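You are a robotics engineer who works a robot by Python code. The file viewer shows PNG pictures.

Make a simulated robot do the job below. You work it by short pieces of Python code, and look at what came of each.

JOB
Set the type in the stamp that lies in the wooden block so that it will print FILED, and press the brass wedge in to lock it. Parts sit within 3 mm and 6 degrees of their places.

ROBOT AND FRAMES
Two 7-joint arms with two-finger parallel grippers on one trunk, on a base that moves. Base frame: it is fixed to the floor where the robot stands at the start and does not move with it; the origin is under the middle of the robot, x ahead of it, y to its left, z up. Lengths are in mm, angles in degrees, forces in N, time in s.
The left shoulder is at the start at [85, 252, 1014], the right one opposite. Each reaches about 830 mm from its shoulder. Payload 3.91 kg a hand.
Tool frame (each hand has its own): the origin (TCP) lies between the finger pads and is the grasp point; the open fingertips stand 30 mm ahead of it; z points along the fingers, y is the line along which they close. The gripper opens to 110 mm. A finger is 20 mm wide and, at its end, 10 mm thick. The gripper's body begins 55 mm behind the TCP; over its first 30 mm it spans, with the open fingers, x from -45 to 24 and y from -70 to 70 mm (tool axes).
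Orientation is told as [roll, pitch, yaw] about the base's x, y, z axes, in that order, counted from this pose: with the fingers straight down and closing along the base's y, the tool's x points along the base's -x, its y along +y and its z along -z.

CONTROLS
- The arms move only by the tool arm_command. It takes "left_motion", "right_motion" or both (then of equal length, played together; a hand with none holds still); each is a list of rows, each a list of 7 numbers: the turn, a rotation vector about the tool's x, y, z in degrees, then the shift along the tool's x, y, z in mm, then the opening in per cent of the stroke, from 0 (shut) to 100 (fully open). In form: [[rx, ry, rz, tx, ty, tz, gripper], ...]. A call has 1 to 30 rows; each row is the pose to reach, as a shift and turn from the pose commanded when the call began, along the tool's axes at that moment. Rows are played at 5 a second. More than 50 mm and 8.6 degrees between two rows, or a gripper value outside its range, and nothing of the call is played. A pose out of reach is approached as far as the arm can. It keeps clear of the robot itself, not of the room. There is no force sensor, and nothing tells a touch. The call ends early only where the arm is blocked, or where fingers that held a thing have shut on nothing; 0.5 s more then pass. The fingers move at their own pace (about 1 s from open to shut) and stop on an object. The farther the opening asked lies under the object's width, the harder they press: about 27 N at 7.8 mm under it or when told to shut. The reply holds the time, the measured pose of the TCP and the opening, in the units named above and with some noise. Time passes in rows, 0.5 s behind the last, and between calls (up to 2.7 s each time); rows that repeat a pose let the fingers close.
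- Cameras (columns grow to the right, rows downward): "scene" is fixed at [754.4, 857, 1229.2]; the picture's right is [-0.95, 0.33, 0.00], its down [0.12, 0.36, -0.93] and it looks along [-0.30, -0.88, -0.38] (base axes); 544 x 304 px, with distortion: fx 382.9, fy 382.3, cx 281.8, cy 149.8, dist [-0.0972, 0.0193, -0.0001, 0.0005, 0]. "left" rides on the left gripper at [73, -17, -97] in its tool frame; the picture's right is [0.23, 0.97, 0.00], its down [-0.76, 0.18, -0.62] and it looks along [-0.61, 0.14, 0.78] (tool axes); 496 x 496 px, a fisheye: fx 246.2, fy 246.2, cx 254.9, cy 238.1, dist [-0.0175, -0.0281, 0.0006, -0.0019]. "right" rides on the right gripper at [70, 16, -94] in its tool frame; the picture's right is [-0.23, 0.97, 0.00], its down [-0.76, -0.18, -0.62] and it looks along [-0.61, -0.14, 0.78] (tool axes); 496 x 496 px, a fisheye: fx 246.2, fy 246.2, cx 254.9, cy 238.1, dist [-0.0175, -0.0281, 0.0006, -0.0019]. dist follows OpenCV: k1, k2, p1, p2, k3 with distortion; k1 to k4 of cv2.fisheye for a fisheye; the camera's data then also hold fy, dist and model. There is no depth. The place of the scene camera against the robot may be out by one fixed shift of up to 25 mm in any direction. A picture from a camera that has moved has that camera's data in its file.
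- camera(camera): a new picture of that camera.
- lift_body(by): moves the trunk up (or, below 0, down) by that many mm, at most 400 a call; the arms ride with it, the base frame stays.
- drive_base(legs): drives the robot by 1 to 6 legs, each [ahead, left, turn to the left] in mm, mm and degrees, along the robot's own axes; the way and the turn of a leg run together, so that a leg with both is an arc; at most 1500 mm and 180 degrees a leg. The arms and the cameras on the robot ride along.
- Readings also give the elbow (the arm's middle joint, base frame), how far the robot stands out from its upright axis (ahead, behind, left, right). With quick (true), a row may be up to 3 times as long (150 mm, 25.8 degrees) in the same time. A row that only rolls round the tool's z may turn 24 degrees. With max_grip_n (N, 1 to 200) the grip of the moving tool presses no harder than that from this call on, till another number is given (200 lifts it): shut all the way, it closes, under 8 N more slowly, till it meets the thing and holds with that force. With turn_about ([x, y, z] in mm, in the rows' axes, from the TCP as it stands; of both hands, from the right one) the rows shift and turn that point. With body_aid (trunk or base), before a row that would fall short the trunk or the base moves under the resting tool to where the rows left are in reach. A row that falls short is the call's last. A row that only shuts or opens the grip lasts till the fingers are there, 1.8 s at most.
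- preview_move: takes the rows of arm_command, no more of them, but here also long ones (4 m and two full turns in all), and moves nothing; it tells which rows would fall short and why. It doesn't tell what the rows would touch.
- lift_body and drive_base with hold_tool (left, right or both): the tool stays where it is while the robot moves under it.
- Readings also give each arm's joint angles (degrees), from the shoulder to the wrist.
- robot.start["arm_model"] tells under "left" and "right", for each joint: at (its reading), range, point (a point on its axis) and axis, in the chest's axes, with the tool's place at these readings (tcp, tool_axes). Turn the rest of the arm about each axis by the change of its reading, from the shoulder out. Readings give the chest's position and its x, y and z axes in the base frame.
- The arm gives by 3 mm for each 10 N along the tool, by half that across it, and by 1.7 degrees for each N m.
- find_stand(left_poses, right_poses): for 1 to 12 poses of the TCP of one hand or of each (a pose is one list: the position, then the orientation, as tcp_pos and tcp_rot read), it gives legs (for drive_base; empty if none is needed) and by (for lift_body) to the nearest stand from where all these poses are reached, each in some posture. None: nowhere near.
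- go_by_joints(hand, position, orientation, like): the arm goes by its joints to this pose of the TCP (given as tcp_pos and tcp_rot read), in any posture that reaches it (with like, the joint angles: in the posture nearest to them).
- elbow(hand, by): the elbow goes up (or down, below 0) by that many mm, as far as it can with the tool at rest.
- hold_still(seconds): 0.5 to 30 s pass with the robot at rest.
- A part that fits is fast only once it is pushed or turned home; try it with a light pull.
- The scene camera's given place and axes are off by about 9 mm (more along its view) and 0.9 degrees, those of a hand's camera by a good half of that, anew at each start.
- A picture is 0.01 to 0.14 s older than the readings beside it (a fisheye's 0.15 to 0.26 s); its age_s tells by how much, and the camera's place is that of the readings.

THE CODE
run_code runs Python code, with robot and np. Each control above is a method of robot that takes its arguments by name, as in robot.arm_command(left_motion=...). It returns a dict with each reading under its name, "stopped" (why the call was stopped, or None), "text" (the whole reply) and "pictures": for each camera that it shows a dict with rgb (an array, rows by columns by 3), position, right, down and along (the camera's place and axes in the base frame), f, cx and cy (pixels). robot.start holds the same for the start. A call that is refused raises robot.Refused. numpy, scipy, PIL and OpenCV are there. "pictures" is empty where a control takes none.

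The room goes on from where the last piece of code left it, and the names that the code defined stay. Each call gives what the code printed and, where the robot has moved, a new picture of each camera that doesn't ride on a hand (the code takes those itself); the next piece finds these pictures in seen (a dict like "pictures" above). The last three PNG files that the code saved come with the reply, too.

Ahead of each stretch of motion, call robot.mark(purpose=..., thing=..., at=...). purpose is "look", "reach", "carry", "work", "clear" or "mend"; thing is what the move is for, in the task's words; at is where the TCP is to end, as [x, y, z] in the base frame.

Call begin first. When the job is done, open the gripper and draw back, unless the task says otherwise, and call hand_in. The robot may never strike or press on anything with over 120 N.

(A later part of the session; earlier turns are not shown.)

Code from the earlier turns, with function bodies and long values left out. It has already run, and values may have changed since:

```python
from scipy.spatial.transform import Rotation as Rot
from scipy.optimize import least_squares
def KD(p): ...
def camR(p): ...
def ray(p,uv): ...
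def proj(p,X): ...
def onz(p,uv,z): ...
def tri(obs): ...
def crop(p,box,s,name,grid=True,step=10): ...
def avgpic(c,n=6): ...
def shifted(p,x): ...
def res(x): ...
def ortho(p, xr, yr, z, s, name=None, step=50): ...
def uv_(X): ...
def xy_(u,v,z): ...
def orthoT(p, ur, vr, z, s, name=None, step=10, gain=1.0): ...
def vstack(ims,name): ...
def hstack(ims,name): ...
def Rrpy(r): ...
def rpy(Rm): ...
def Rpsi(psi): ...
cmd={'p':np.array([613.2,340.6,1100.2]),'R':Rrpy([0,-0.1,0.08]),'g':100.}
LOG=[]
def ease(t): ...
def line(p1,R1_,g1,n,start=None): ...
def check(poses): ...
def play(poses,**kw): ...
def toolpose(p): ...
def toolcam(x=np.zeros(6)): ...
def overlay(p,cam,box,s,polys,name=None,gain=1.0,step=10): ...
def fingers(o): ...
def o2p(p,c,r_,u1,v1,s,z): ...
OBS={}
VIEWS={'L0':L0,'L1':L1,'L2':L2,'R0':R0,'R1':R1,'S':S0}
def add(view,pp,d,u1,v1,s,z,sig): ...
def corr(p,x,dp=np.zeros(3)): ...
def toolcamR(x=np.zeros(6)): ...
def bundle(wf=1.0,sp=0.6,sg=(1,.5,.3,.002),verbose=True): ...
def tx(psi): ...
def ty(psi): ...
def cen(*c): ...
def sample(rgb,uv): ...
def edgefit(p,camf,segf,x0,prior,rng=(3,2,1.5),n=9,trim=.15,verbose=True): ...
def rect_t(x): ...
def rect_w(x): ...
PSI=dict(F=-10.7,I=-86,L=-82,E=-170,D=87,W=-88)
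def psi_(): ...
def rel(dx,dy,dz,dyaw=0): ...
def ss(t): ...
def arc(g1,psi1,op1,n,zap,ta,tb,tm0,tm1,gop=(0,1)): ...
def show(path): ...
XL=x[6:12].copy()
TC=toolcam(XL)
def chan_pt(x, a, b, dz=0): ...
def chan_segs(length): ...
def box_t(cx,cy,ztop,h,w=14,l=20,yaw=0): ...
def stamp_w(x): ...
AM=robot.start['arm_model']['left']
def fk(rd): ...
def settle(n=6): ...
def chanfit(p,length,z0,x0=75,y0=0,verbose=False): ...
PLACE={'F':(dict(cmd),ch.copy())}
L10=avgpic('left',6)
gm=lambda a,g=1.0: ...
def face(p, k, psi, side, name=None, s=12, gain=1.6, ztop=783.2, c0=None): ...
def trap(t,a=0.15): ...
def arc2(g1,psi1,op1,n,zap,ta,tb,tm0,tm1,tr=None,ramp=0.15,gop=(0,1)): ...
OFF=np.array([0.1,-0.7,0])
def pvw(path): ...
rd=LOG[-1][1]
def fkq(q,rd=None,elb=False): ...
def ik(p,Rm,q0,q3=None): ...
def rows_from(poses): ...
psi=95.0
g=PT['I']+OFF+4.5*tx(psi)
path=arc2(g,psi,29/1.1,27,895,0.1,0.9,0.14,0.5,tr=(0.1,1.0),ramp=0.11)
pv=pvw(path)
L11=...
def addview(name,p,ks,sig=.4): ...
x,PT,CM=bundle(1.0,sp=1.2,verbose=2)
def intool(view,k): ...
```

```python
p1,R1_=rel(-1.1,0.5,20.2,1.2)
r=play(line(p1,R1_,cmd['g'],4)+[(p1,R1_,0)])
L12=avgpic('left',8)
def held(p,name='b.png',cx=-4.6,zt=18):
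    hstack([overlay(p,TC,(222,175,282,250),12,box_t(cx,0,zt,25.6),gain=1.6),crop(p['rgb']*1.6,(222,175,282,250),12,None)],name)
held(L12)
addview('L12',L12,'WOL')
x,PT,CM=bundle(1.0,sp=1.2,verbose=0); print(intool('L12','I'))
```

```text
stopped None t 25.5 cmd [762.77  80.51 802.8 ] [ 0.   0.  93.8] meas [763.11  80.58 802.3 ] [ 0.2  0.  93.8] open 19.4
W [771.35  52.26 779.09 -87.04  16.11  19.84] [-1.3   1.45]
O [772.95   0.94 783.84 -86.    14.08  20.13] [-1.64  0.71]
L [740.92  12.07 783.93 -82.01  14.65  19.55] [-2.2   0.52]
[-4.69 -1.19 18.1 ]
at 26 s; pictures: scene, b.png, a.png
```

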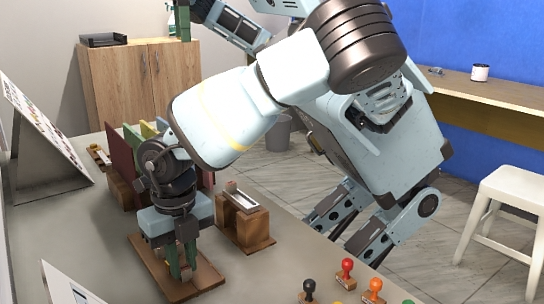

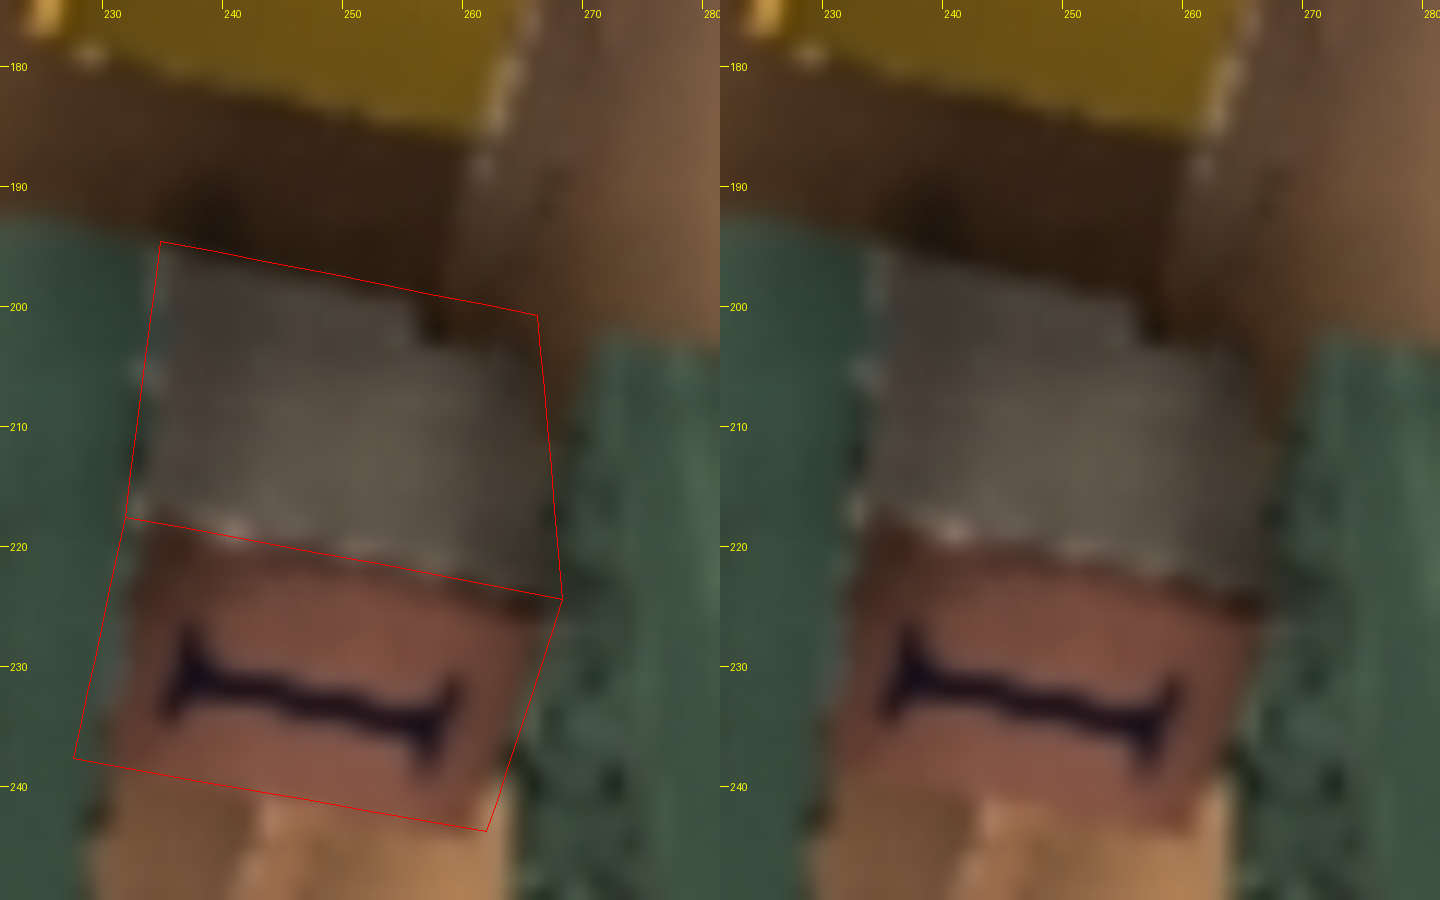

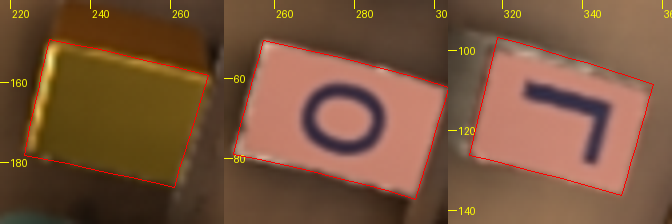

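```python
PF=uv_(PLACE['F'][0]['p'])
def slot(x0,z): g=PF+(76.35-x0)*tx(-88.65); g[2]=z; return g
g=slot(59,881.5)
path=arc2(g,-88.7,0,30,896,0.11,0.9,0.42,0.82,tr=(0.11,0.93),ramp=0.12); show(path)
pv=pvw(path); print(pv)
if 'every row' in pv and check(path)[2]<8.58:
    robot.mark(purpose='carry',thing='type I',at=[float(a) for a in xy_(*slot(61.7,869.2))])
    r=play(path); cmd['psi']=-88.7; print(r['left_joint angles'])
    L13=settle(); ch=chanfit(L13,54,46.5,59)
    held(L13); S13=avgpic('scene'); crop(S13['rgb']*1.2,(205,150,285,230),12,'c.png')
    overlay(L13,TC,(200,80,330,260),6,chan_segs(54)(ch),'a.png',gain=1.4)
```

```text
[762.77  80.51 805.9 ] 93.8 0.0
[762.77  80.51 811.22] 93.8 0.0
[762.77  80.51 818.35] 93.8 0.0
[761.29  79.67 826.86] 93.1 0.0
[758.17  77.91 836.33] 89.7 0.0
[753.96  75.54 846.35] 83.4 0.0
[748.77  72.61 856.5 ] 75.1 0.0
[742.71  69.18 866.35] 66.6 0.0
[735.88  65.32 875.49] 58.2 0.0
[728.39  61.09 883.49] 49.8 0.0
[720.35  56.55 889.95] 41.3 0.0
[711.86  51.76 894.43] 32.9 0.0
[703.03  46.77 896.  ] 24.5 0.0
[693.97  41.66 896.  ] 16.0 0.0
[684.79  36.47 896.  ] 7.6 0.0
[675.6   31.28 896.  ] -0.8 0.0
[666.49  26.13 896.  ] -9.3 0.0
[657.58  21.1  896.  ] -17.7 0.0
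[648.98  16.25 896.  ] -26.1 0.0
[640.79  11.62 896.  ] -34.5 0.0
[633.13   7.29 896.  ] -43.0 0.0
[626.09   3.31 896.  ] -51.4 0.0
[619.78  -0.25 896.  ] -59.8 0.0
[614.32  -3.33 896.  ] -68.3 0.0
[609.8   -5.88 895.56] -76.7 0.0
[606.35  -7.83 893.25] -83.5 0.0
[604.06  -9.13 889.85] -87.5 0.0
[604.06  -9.13 886.21] -88.7 0.0
[604.06  -9.13 883.15] -88.7 0.0
[604.06  -9.13 881.5 ] -88.7 0
(30, np.float64(12.1), np.float64(8.4))
every row is in reach
stopped None t 31.8 cmd [604.06  -9.13 881.5 ] [  0.    0.  -88.7] meas [604.76  -7.89 881.8 ] [  0.1   0.  -88.5] open 19.4
[-12.2, 132.4, 54.8, 135.9, 108.9, -70.3, 4.2]
settled t 32.3 meas-cmd [0.61 1.27 0.1 ] fk-cmd [2.19 1.34 0.84] open 19.4
channel [58.81 -0.41 46.5   0.03 20.07  4.59] by width: x0,y,z [58.89 -0.48 45.82]
at 32 s; pictures: scene, b.png, c.png, a.png
```

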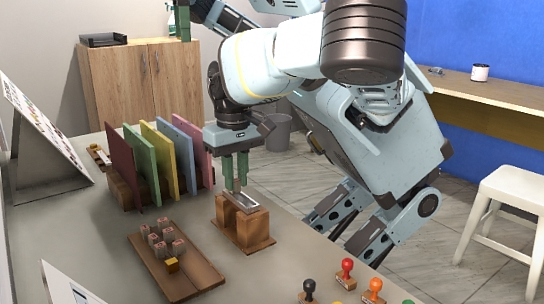

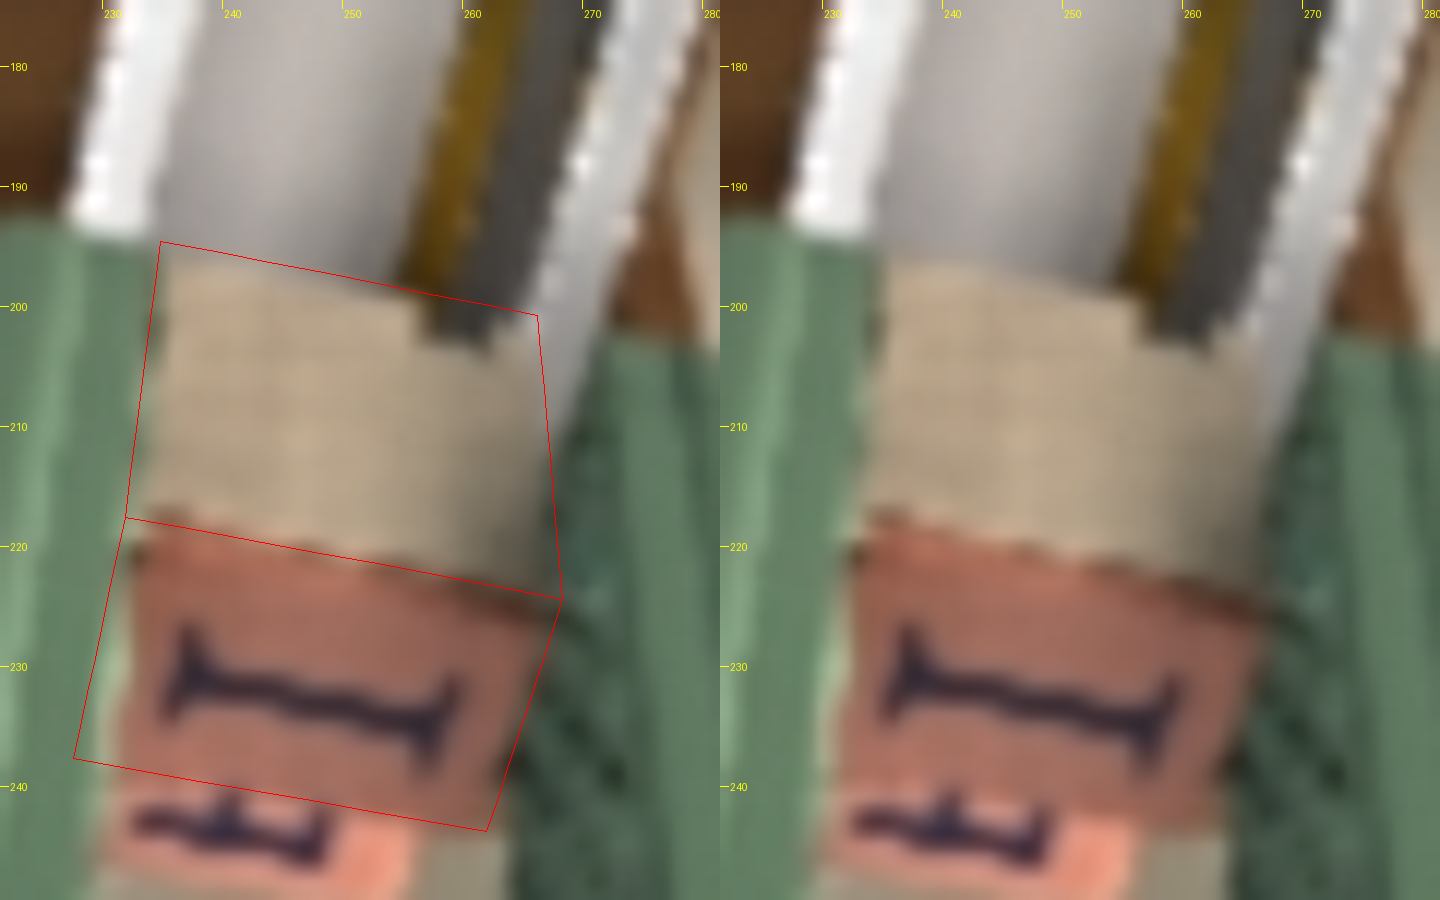

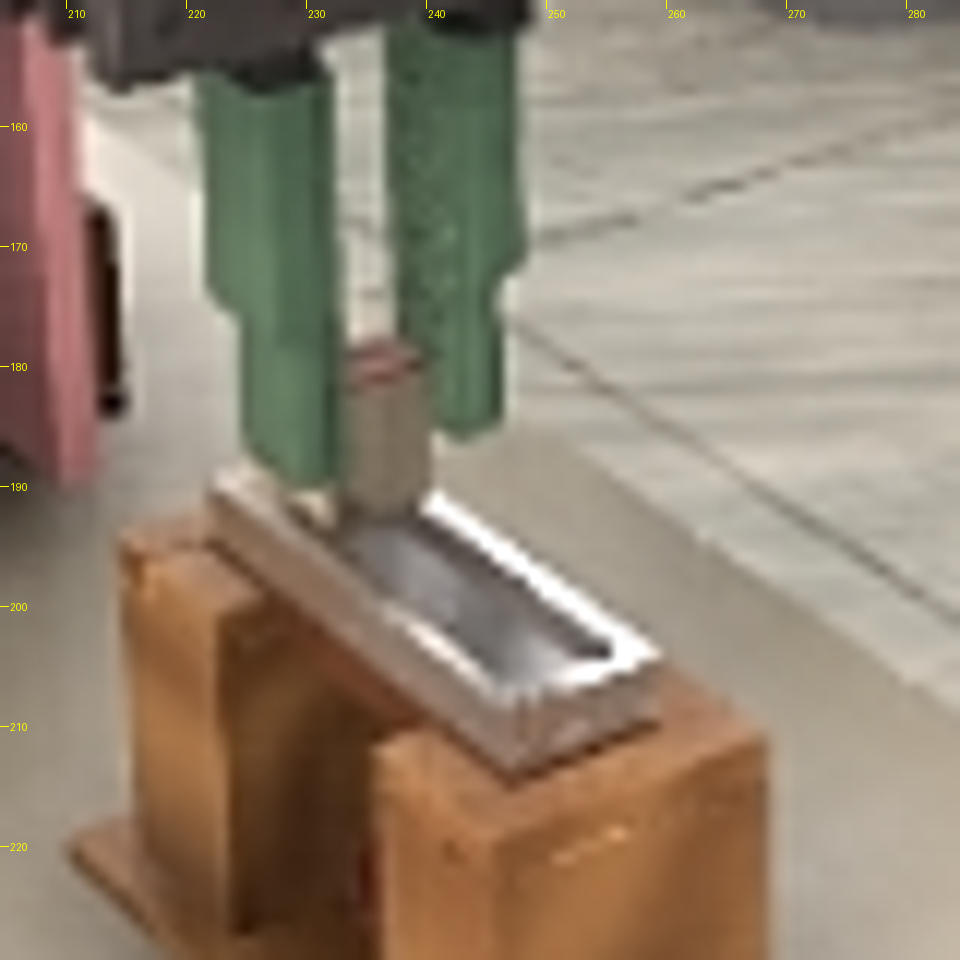

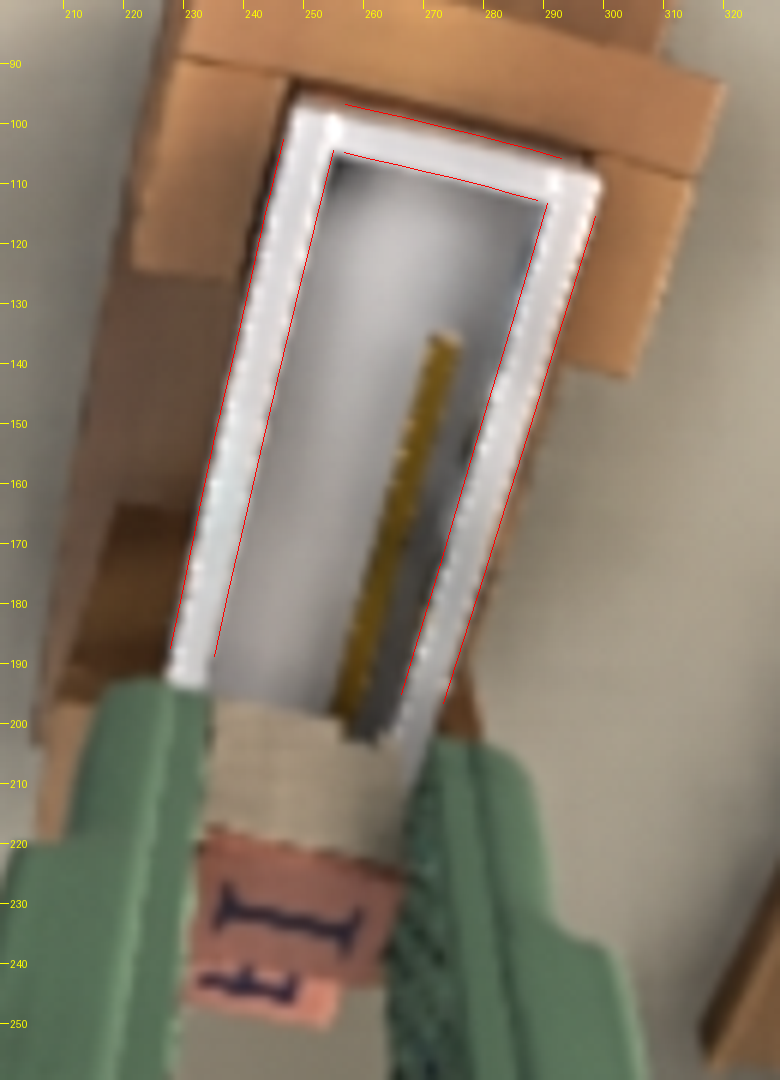

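```python
_cs=chan_segs
def chan_segs(length):
    f=_cs(length); return lambda x: [s for i,s in enumerate(f(x)) if i!=4]
_=chanfit(L10,64,34.2,76.4); ch=chanfit(L13,54,46.2,59)
def insert(dx,dy,dz,dyaw=0):
    st=[(0,0.6),(0,1.8),(0,4.2),(0.3,dz-4.5),(0.8,dz-2.0),(1,dz-0.6),(1,dz)]
    return play([rel(dx*a,dy,b,dyaw)+(0,) for a,b in st])
r=insert(-(61.5-ch[0]),-0.42,12.1)
L14=settle(); ch=chanfit(L14,50,34.1,61.5); held(L14)
S14=avgpic('scene'); crop(S14['rgb']*1.2,(205,150,285,230),12,'c.png')
```

```text
channel [76.41  0.09 34.2  -0.05 20.49  4.34] by width: x0,y,z [76.41  0.06 33.94]
channel [58.64 -0.44 46.2   0.02 20.22  4.38] by width: x0,y,z [58.57 -0.38 46.78]
stopped None t 33.8 cmd [603.7 -12.  869.4] [  0.    0.  -88.7] meas [603.58 -11.19 869.1 ] [  0.1   0.1 -88.5] open 19.4
settled t 34.3 meas-cmd [-0.12  0.81 -0.2 ] fk-cmd [ 0.01  0.53 -0.04] open 19.4
channel [61.67 -0.25 34.1   0.65 20.31  4.25] by width: x0,y,z [61.54 -0.1  35.33]
at 34 s; pictures: scene, b.png, c.png
```

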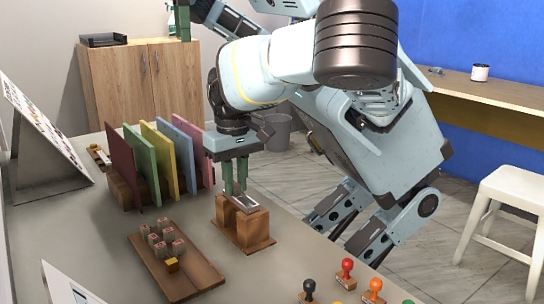

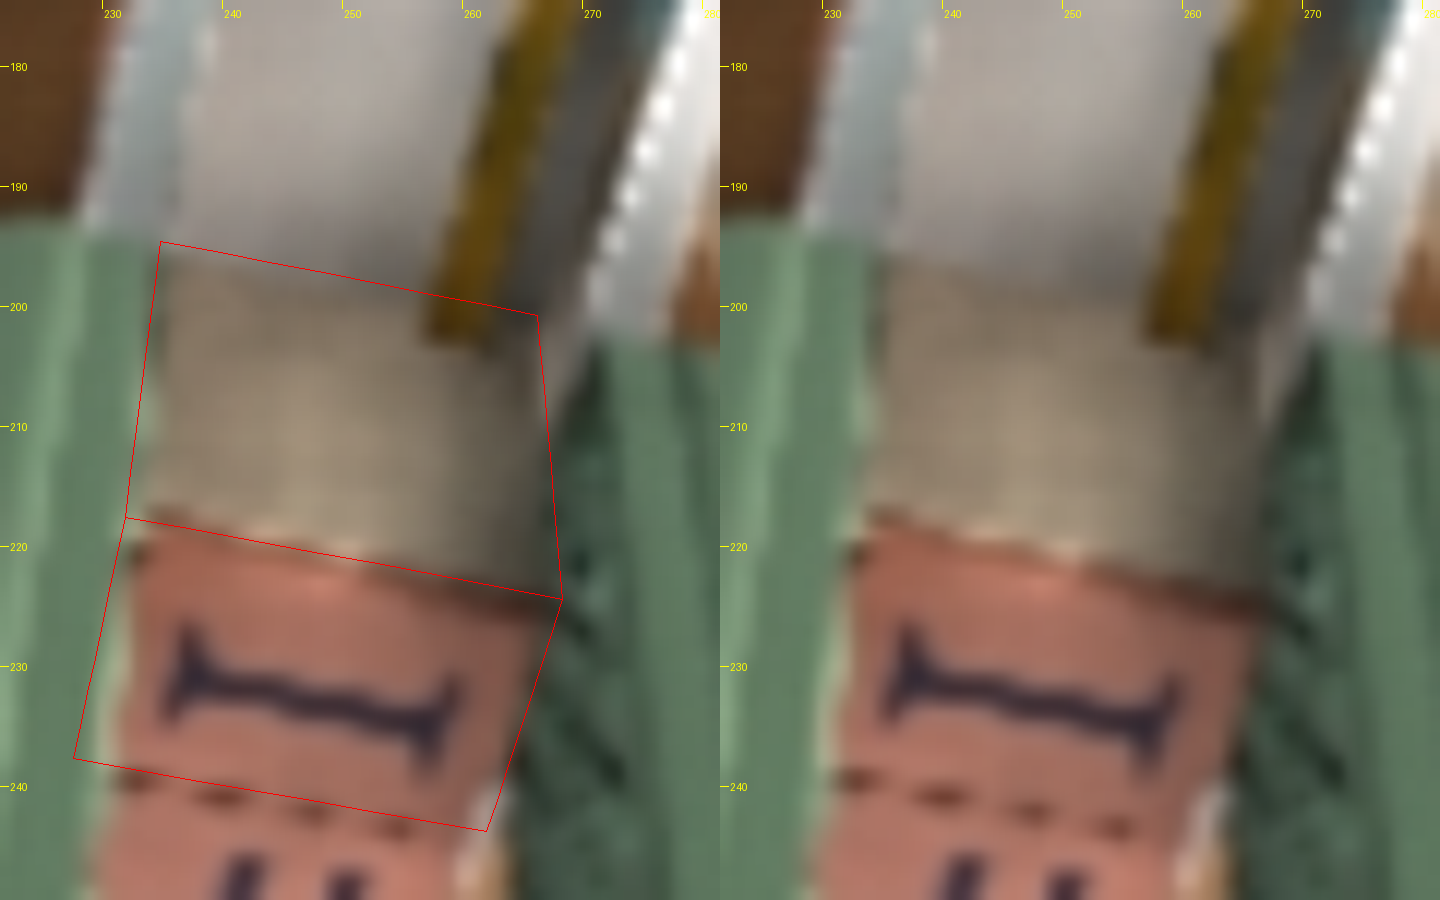

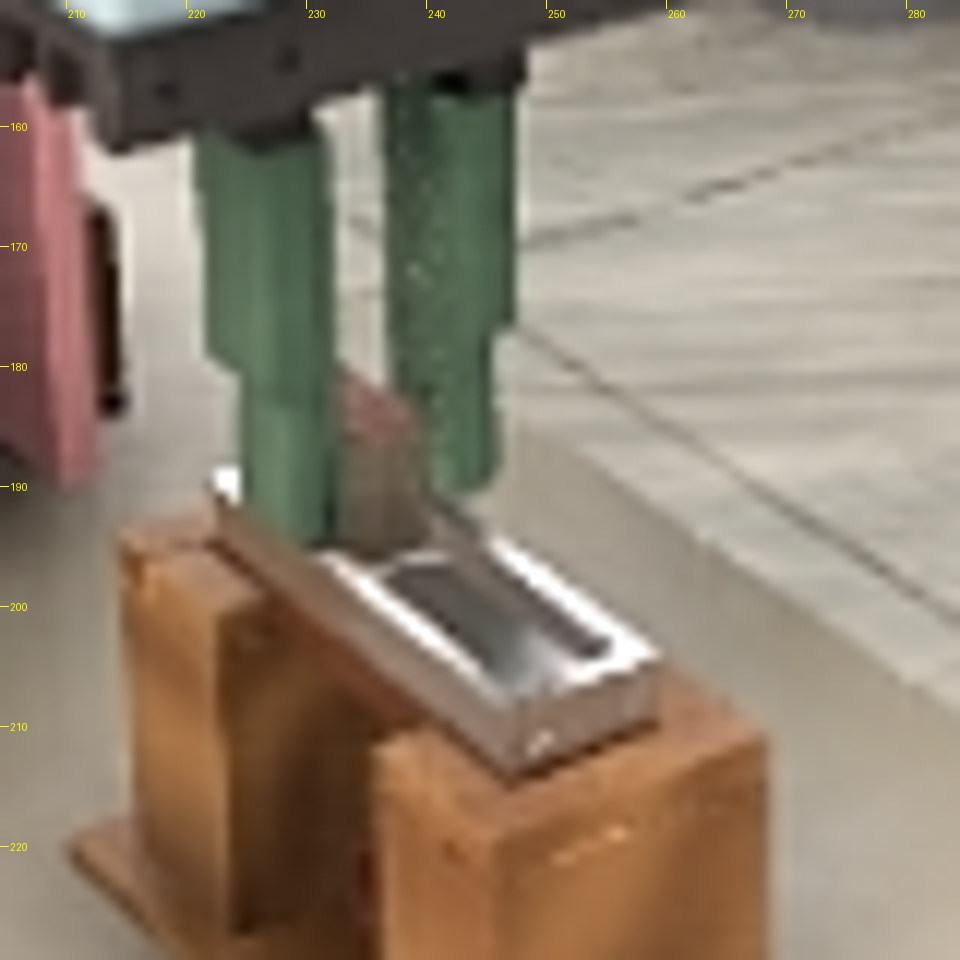

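```python
PLACE['I']=(dict(cmd),ch.copy())
robot.mark(purpose='clear',thing='type I',at=[float(a) for a in cmd['p']+[0,0,25]])
r=play([(cmd['p'],cmd['R'],27/1.1)])
L15=avgpic('left',6); ch=chanfit(L15,50,34.3,61.5)
hstack([crop(L14['rgb']*1.6,(218,185,278,270),12,None),crop(L15['rgb']*1.6,(218,185,278,270),12,None)],'c.png')
psi=-82.0; g=PT['L']+OFF+4.6*tx(psi); g[2]=823
path=arc2(g,psi,27/1.1,14,893,0.17,0.85,0.27,0.45); show(path)
pv=pvw(path); print(pv)
if 'every row' in pv:
    robot.mark(purpose='reach',thing='type L',at=[float(a) for a in xy_(g[0],g[1],802)])
    r=play(path); cmd['psi']=psi
    L16=settle()
    f=edgefit(L16,TC,rect_t,[-4.6,0,39,0,13.6,19.2],[3,3,.01,5,1,1])
    hstack([overlay(L16,TC,(220,170,300,250),9,rect_t(f),gain=1.5),crop(L16['rgb']*1.5,(220,170,300,250),9,None)],'b.png')
    crop(L16,(0,0,496,496),2,'d.png',step=50)
```

```text
stopped None t 34.9 cmd [603.7 -12.  869.4] [  0.    0.  -88.7] meas [603.67 -11.21 869.2 ] [  0.1   0.  -88.5] open 27.3
channel [61.67 -0.24 34.3   0.58 20.31  4.26] by width: x0,y,z [61.54 -0.1  35.48]
[603.7  -12.   874.02] -88.7 24.5
[603.7  -12.   882.14] -88.7 24.5
[607.22 -11.3  889.83] -88.6 24.5
[617.61  -9.24 893.  ] -87.9 24.5
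[632.53  -6.29 893.  ] -87.1 24.5
[650.55  -2.72 893.  ] -86.3 24.5
[670.21   1.18 890.19] -85.5 24.5
[690.08   5.11 882.59] -84.6 24.5
[708.71   8.8  872.03] -83.8 24.5
[724.64  11.96 859.87] -83.0 24.5
[736.44  14.3  847.52] -82.2 24.5
[742.33  15.46 836.33] -82.0 24.5
[742.33  15.46 827.7 ] -82.0 24.5
[742.33  15.46 823.  ] -82.0 24.5
(14, np.float64(21.7), np.float64(0.8))
every row is in reach
stopped None t 38.2 cmd [742.33  15.46 823.  ] [  0.   0. -82.] meas [743.38  16.44 823.1 ] [  0.   -0.1 -82. ] open 27.3
settled t 38.7 meas-cmd [0.94 0.6  0.6 ] fk-cmd [-0.2   1.58 -0.28] open 27.3
fit [-3.76  0.45 39.   -1.39 11.72 19.91] sd [0.1  0.1  0.01 1.14 0.19 0.2 ] 
  edge res px [-0.01 -0.03 -0.03 -0.18] w [1.   0.83 0.84 0.78]
at 39 s; pictures: scene, c.png, b.png, d.png
```

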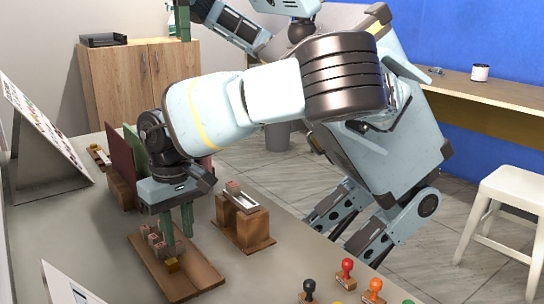

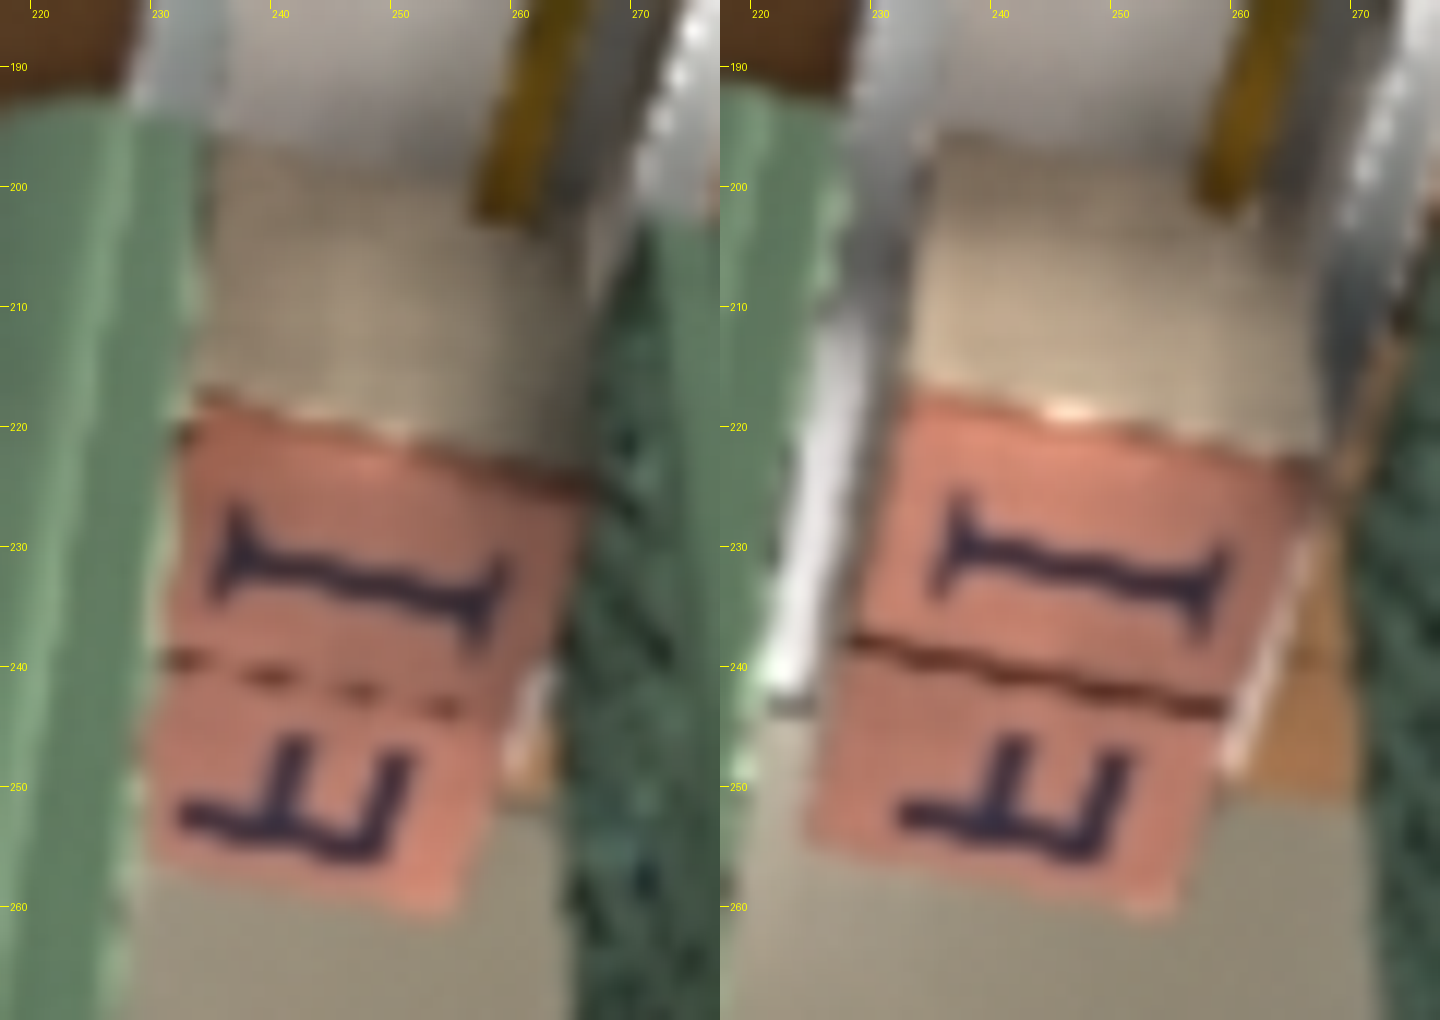

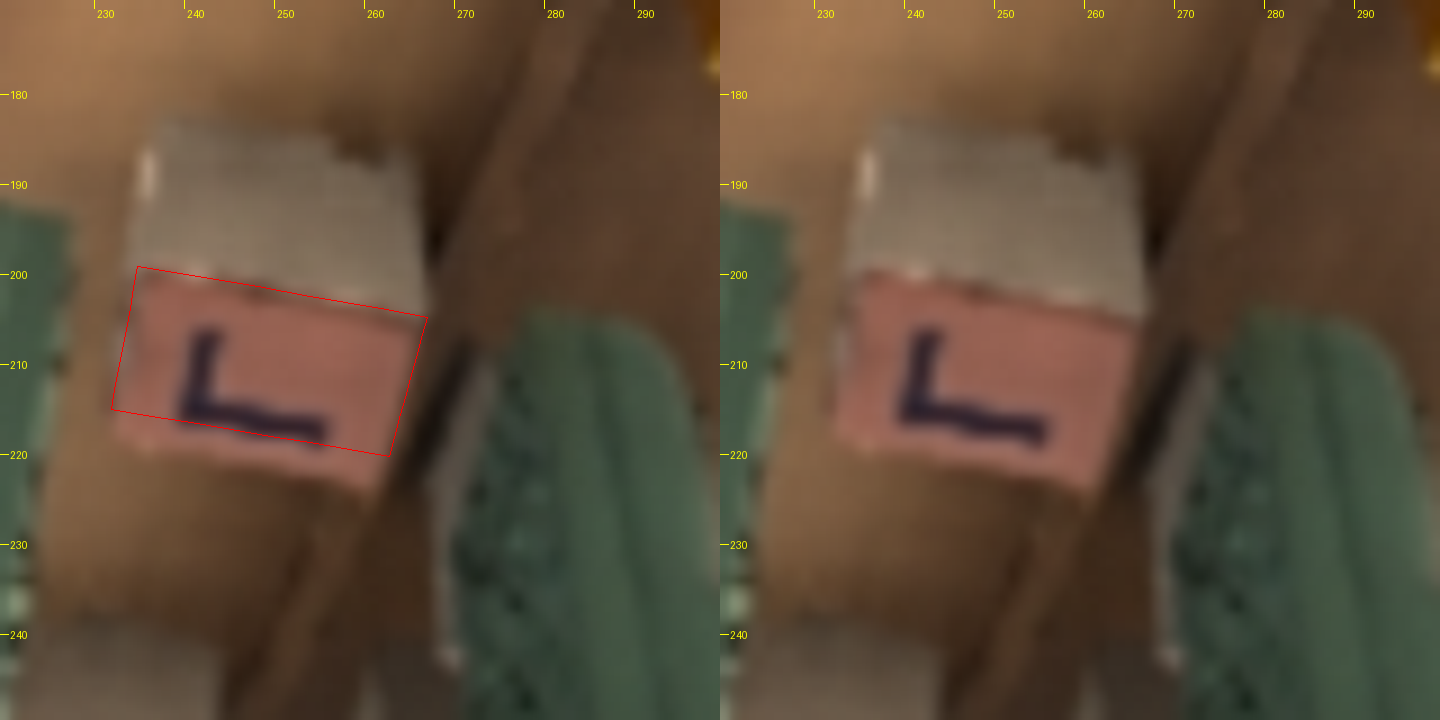

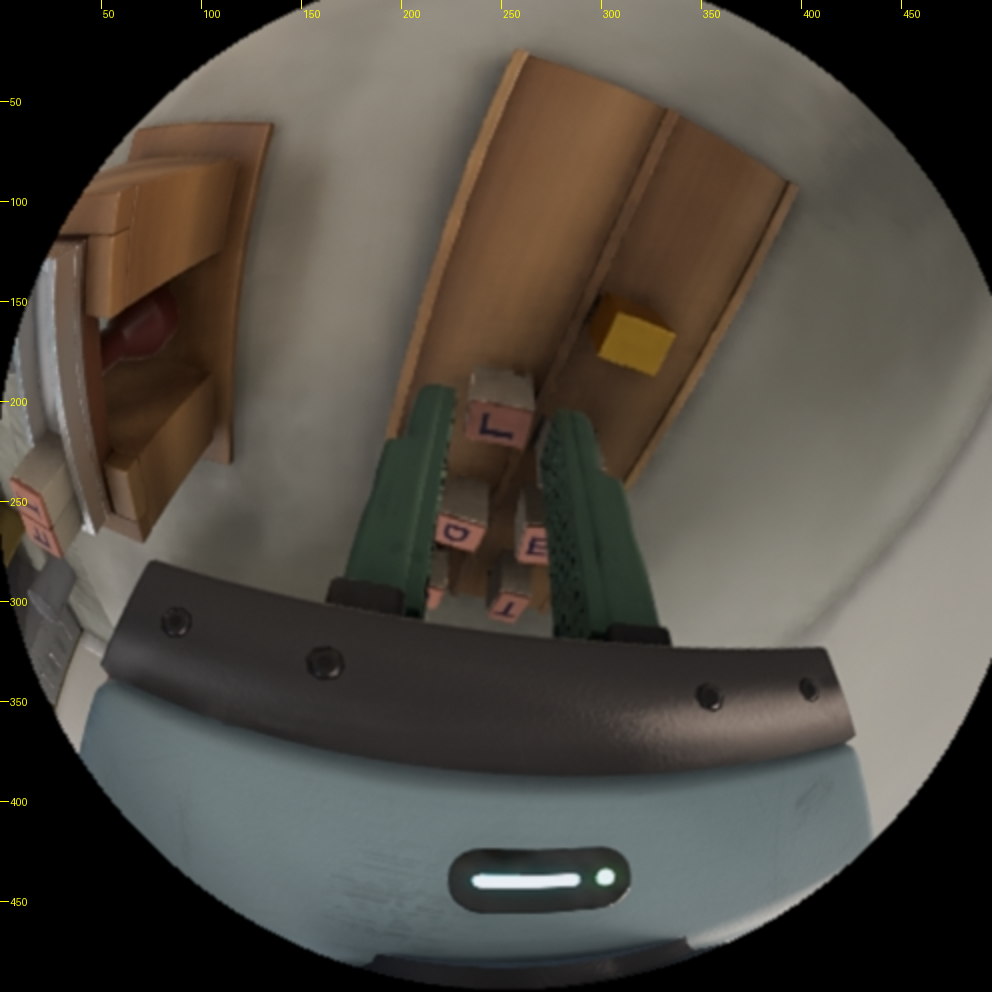

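```python
f=edgefit(L16,TC,rect_t,[-5.3,0.5,38.6,0,14.4,19.4],[3,3,.01,5,1,1],rng=(1.5,1.2))
addview('L16',L16,'W'); OBS[('L16','L')]=(proj(TC,f[:3]-[0.2,0,0])[0],.4)
x,PT,CM=bundle(1.0,sp=1.2,verbose=0); print(intool('L16','L'),intool('L16','O'))
p1,R1_=rel(-0.2,0.55,20.7,-0.5)
r=play(line(p1,R1_,cmd['g'],4)+[(p1,R1_,0)])
L17=avgpic('left',8); held(L17)
addview('L17',L17,'W')
```

```text
fit [-4.9   0.58 38.6  -1.34 14.46 19.59] sd [0.09 0.09 0.01 0.9  0.18 0.18] 
  edge res px [-0.02 -0.    0.01 -0.01] w [1.   0.64 1.   0.78]
W [772.07  50.51 779.43 -86.83  15.83  19.85] [-0.48 -0.46]
[-5.07  0.56 38.55] [-20.44  30.18  38.57]
stopped None t 40.5 cmd [742.91  15.34 802.3 ] [  0.    0.  -81.5] meas [743.82  15.8  802.  ] [  0.   -0.1 -81.7] open 19.0
W [772.38  50.75 779.44 -87.44  15.92  19.96] [-0.11 -0.15]
at 41 s; pictures: scene, b.png, a.png
```

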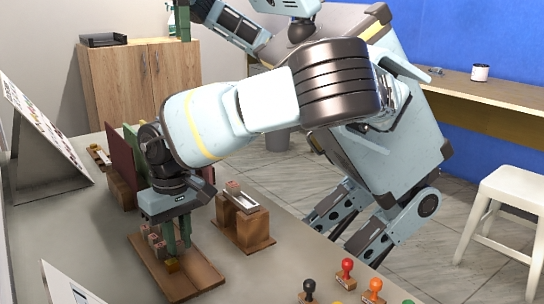

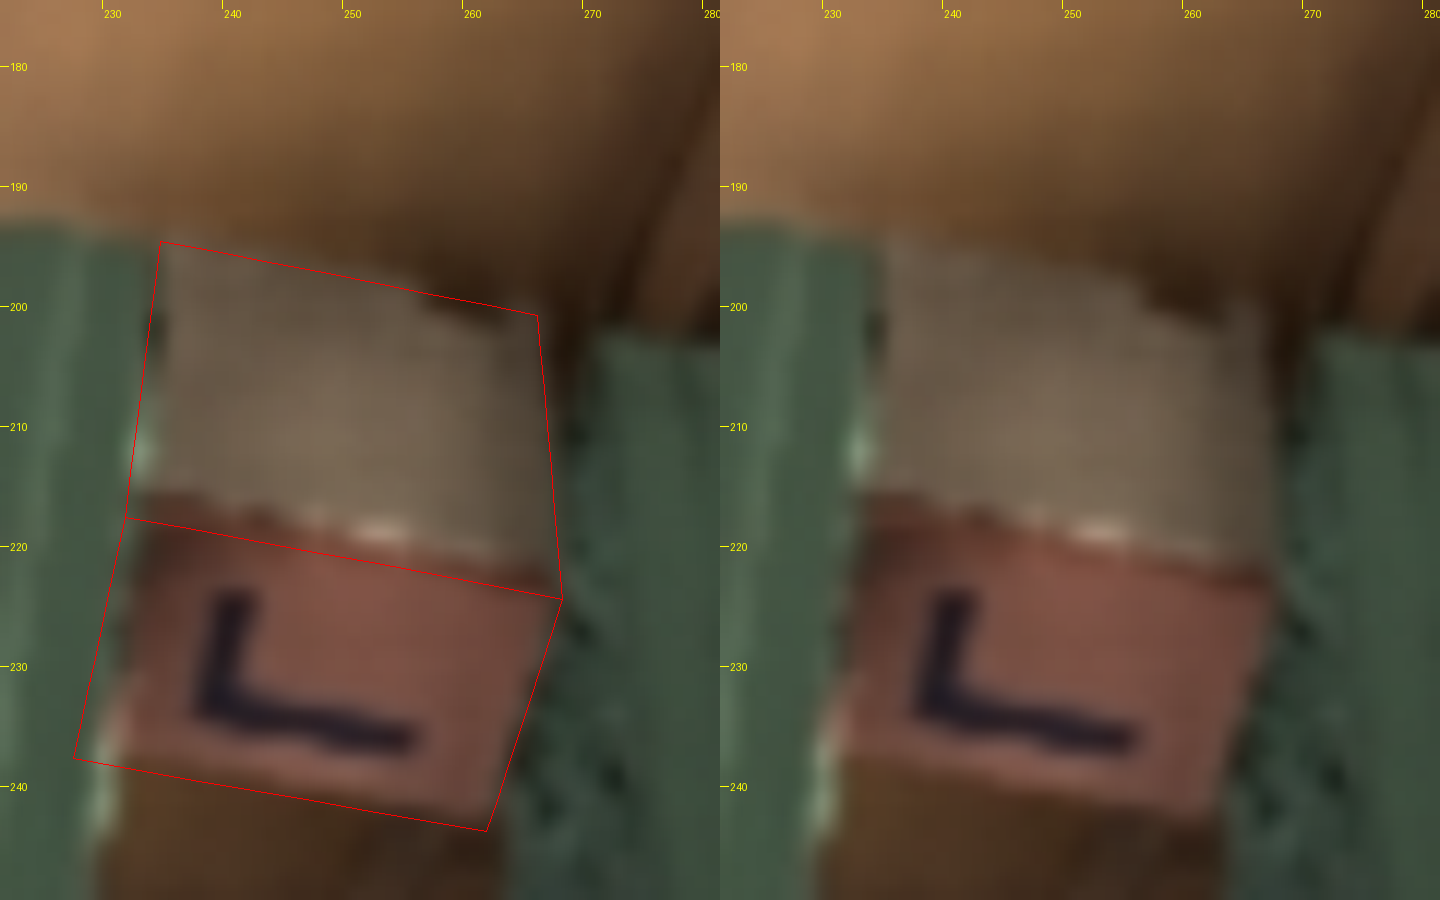

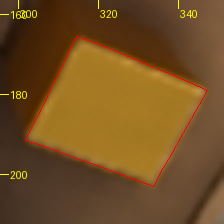

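```python
def slot(x0,z): g=PF+(76.1-x0)*tx(-88.65)+[-0.3,0,0]; g[2]=z; return g
def hover(name,x0h,x0f,path):
    global ch
    pv=pvw(path); print(pv,check(path))
    if 'every row' in pv and check(path)[2]<8.58:
        robot.mark(purpose='carry',thing=name,at=[float(a) for a in xy_(*slot(x0f,869))])
        r=play(path); cmd['psi']=psi_(); print(r['left_joint angles'])
        p=settle(); ch=chanfit(p,x0h-6,46.5,x0h)
        held(p); s_=avgpic('scene'); crop(s_['rgb']*1.2,(205,150,285,230),12,'c.png')
        overlay(p,TC,(200,90,330,280),6,chan_segs(x0h-6)(ch),'a.png',gain=1.4)
        return p
path=arc2(slot(46,881.5),-88.9,0,17,896,0.2,0.82,0.5,0.7); show(path)
L18=hover('type L',46,48.5,path)
```

```text
[742.91  15.34 807.75] -81.5 0.0
[742.91  15.34 817.65] -81.5 0.0
[742.91  15.34 830.65] -81.5 0.0
[739.94  15.09 845.36] -81.6 0.0
[731.11  14.35 860.42] -82.2 0.0
[718.35  13.28 874.45] -83.0 0.0
[702.73  11.96 886.07] -83.8 0.0
[685.32  10.5  893.92] -84.6 0.0
[667.18   8.98 896.  ] -85.5 0.0
[649.41   7.48 896.  ] -86.3 0.0
[633.05   6.11 896.  ] -87.1 0.0
[619.2    4.94 895.92] -88.0 0.0
[608.91   4.08 893.92] -88.7 0.0
[603.46   3.62 890.49] -88.9 0.0
[603.46   3.62 886.63] -88.9 0.0
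[603.46   3.62 883.3 ] -88.9 0.0
[603.46   3.62 881.5 ] -88.9 0
(17, np.float64(19.5), np.float64(0.8))
every row is in reach (17, np.float64(19.5), np.float64(0.8))
stopped None t 44.2 cmd [603.46   3.62 881.5 ] [  0.    0.  -88.9] meas [605.32   4.57 881.3 ] [  0.    0.  -88.6] open 19.0
[-11.4, 129.8, 53.9, 136.9, 108.7, -71.2, 2.7]
settled t 44.7 meas-cmd [ 1.77  0.98 -0.4 ] fk-cmd [ 0.39  0.16 -0.36] open 19.0
channel [46.57 -0.32 46.5   0.53 20.32  4.39] by width: x0,y,z [46.58 -0.32 46.46]
at 45 s; pictures: scene, b.png, c.png, a.png
```

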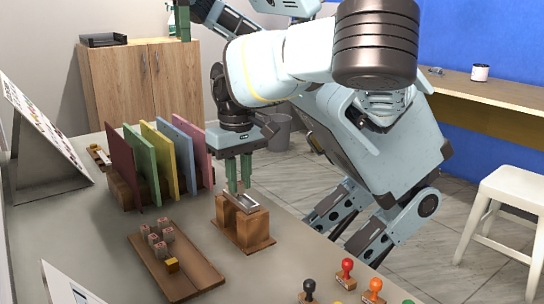

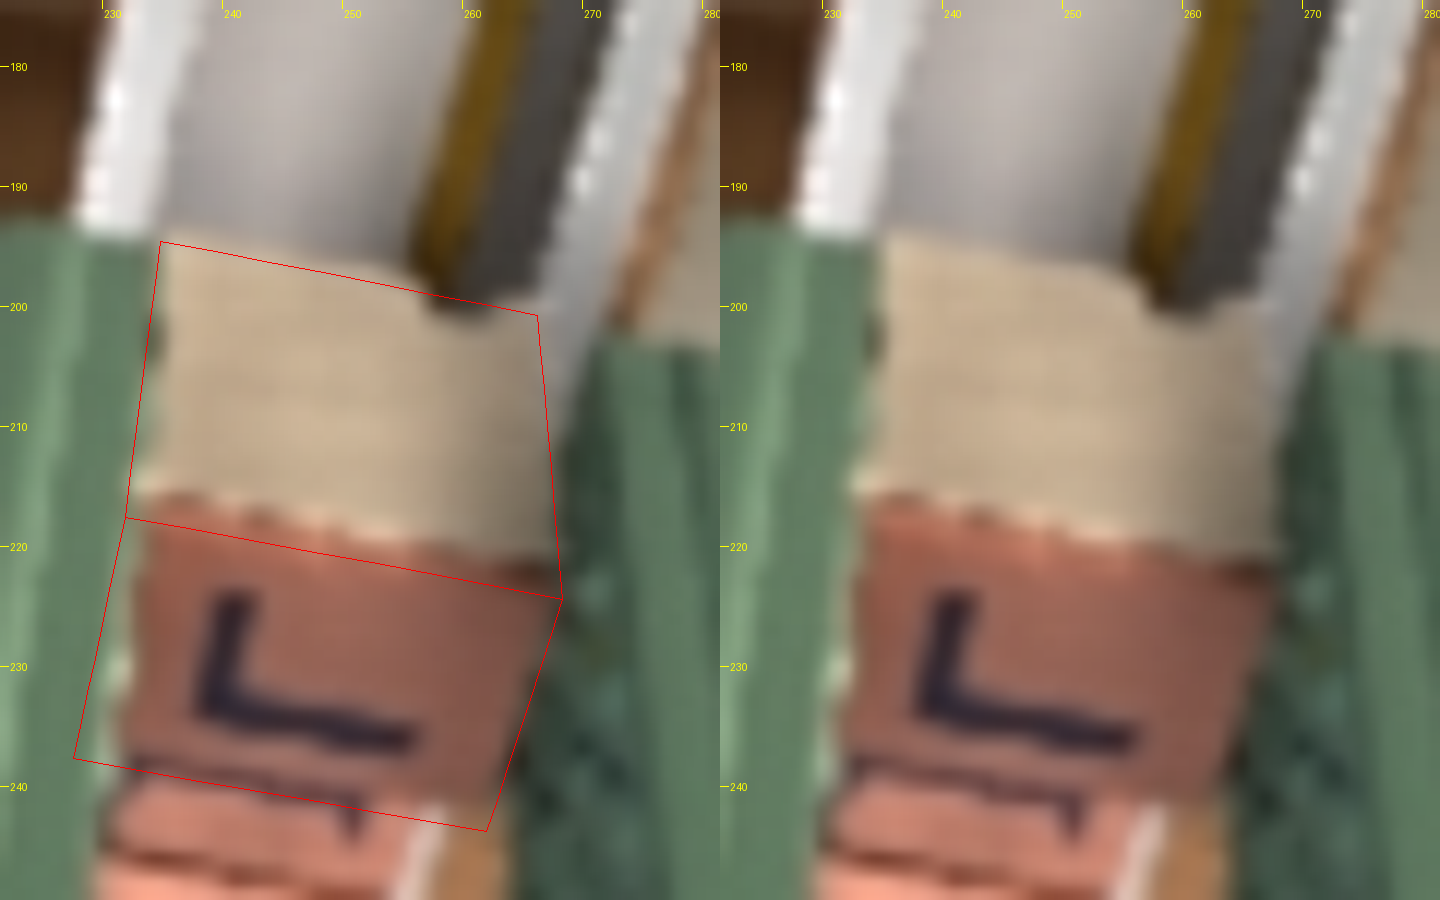

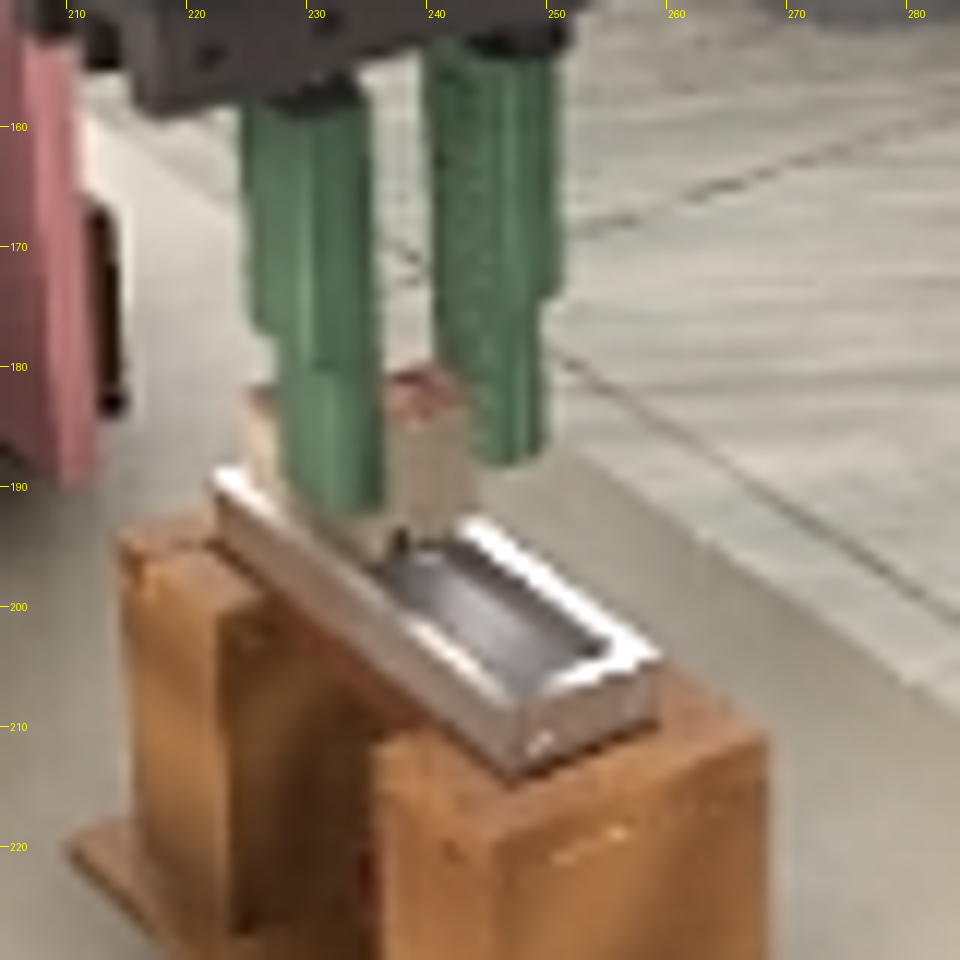

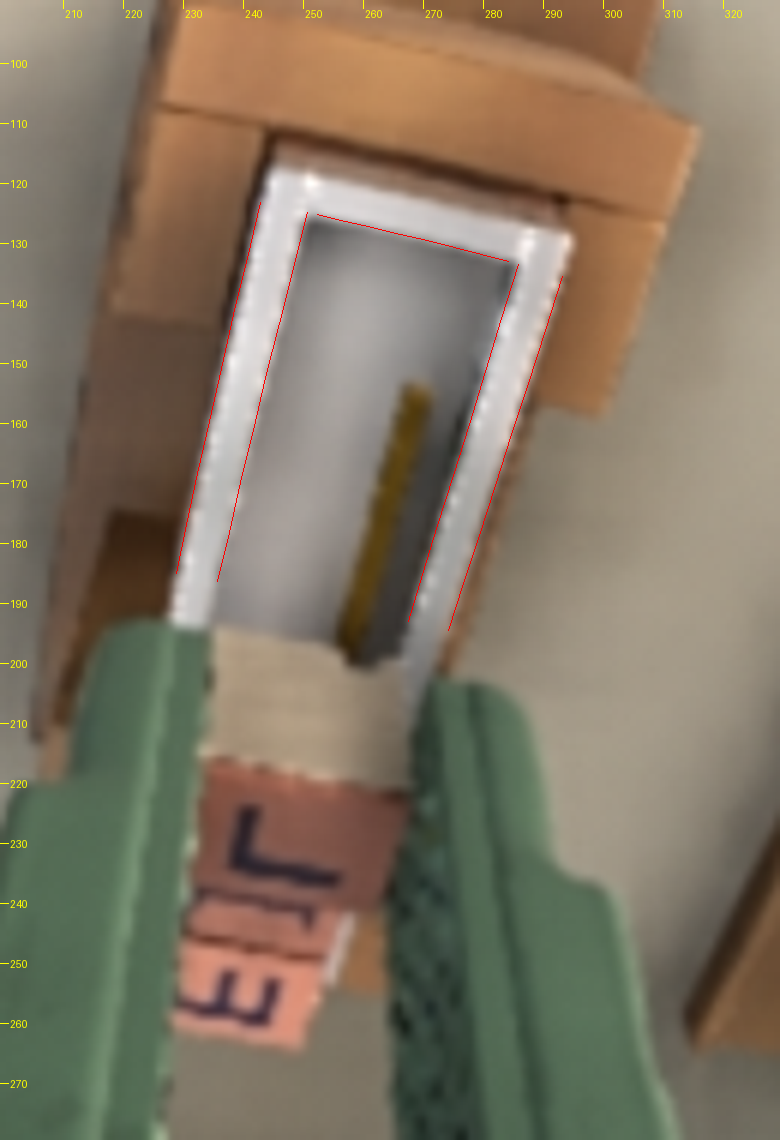

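```python
r=insert(-(48.55-ch[0]),-0.3,12.5,0.4)
L19=settle(); ch=chanfit(L19,38,34.1,48.5); held(L19)
S14=avgpic('scene'); crop(S14['rgb']*1.2,(205,150,285,230),12,'c.png')
```

```text
stopped None t 46.4 cmd [603.19   1.64 869.  ] [  0.    0.  -89.3] meas [605.05   3.29 868.8 ] [  0.   -0.1 -89.2] open 19.0
settled t 46.9 meas-cmd [ 1.95  1.63 -0.2 ] fk-cmd [ 1.22  0.76 -0.41] open 19.0
channel [47.96 -0.5  34.1  -0.16 20.41  4.3 ] by width: x0,y,z [47.88 -0.46 34.45]
at 47 s; pictures: scene, b.png, c.png
```

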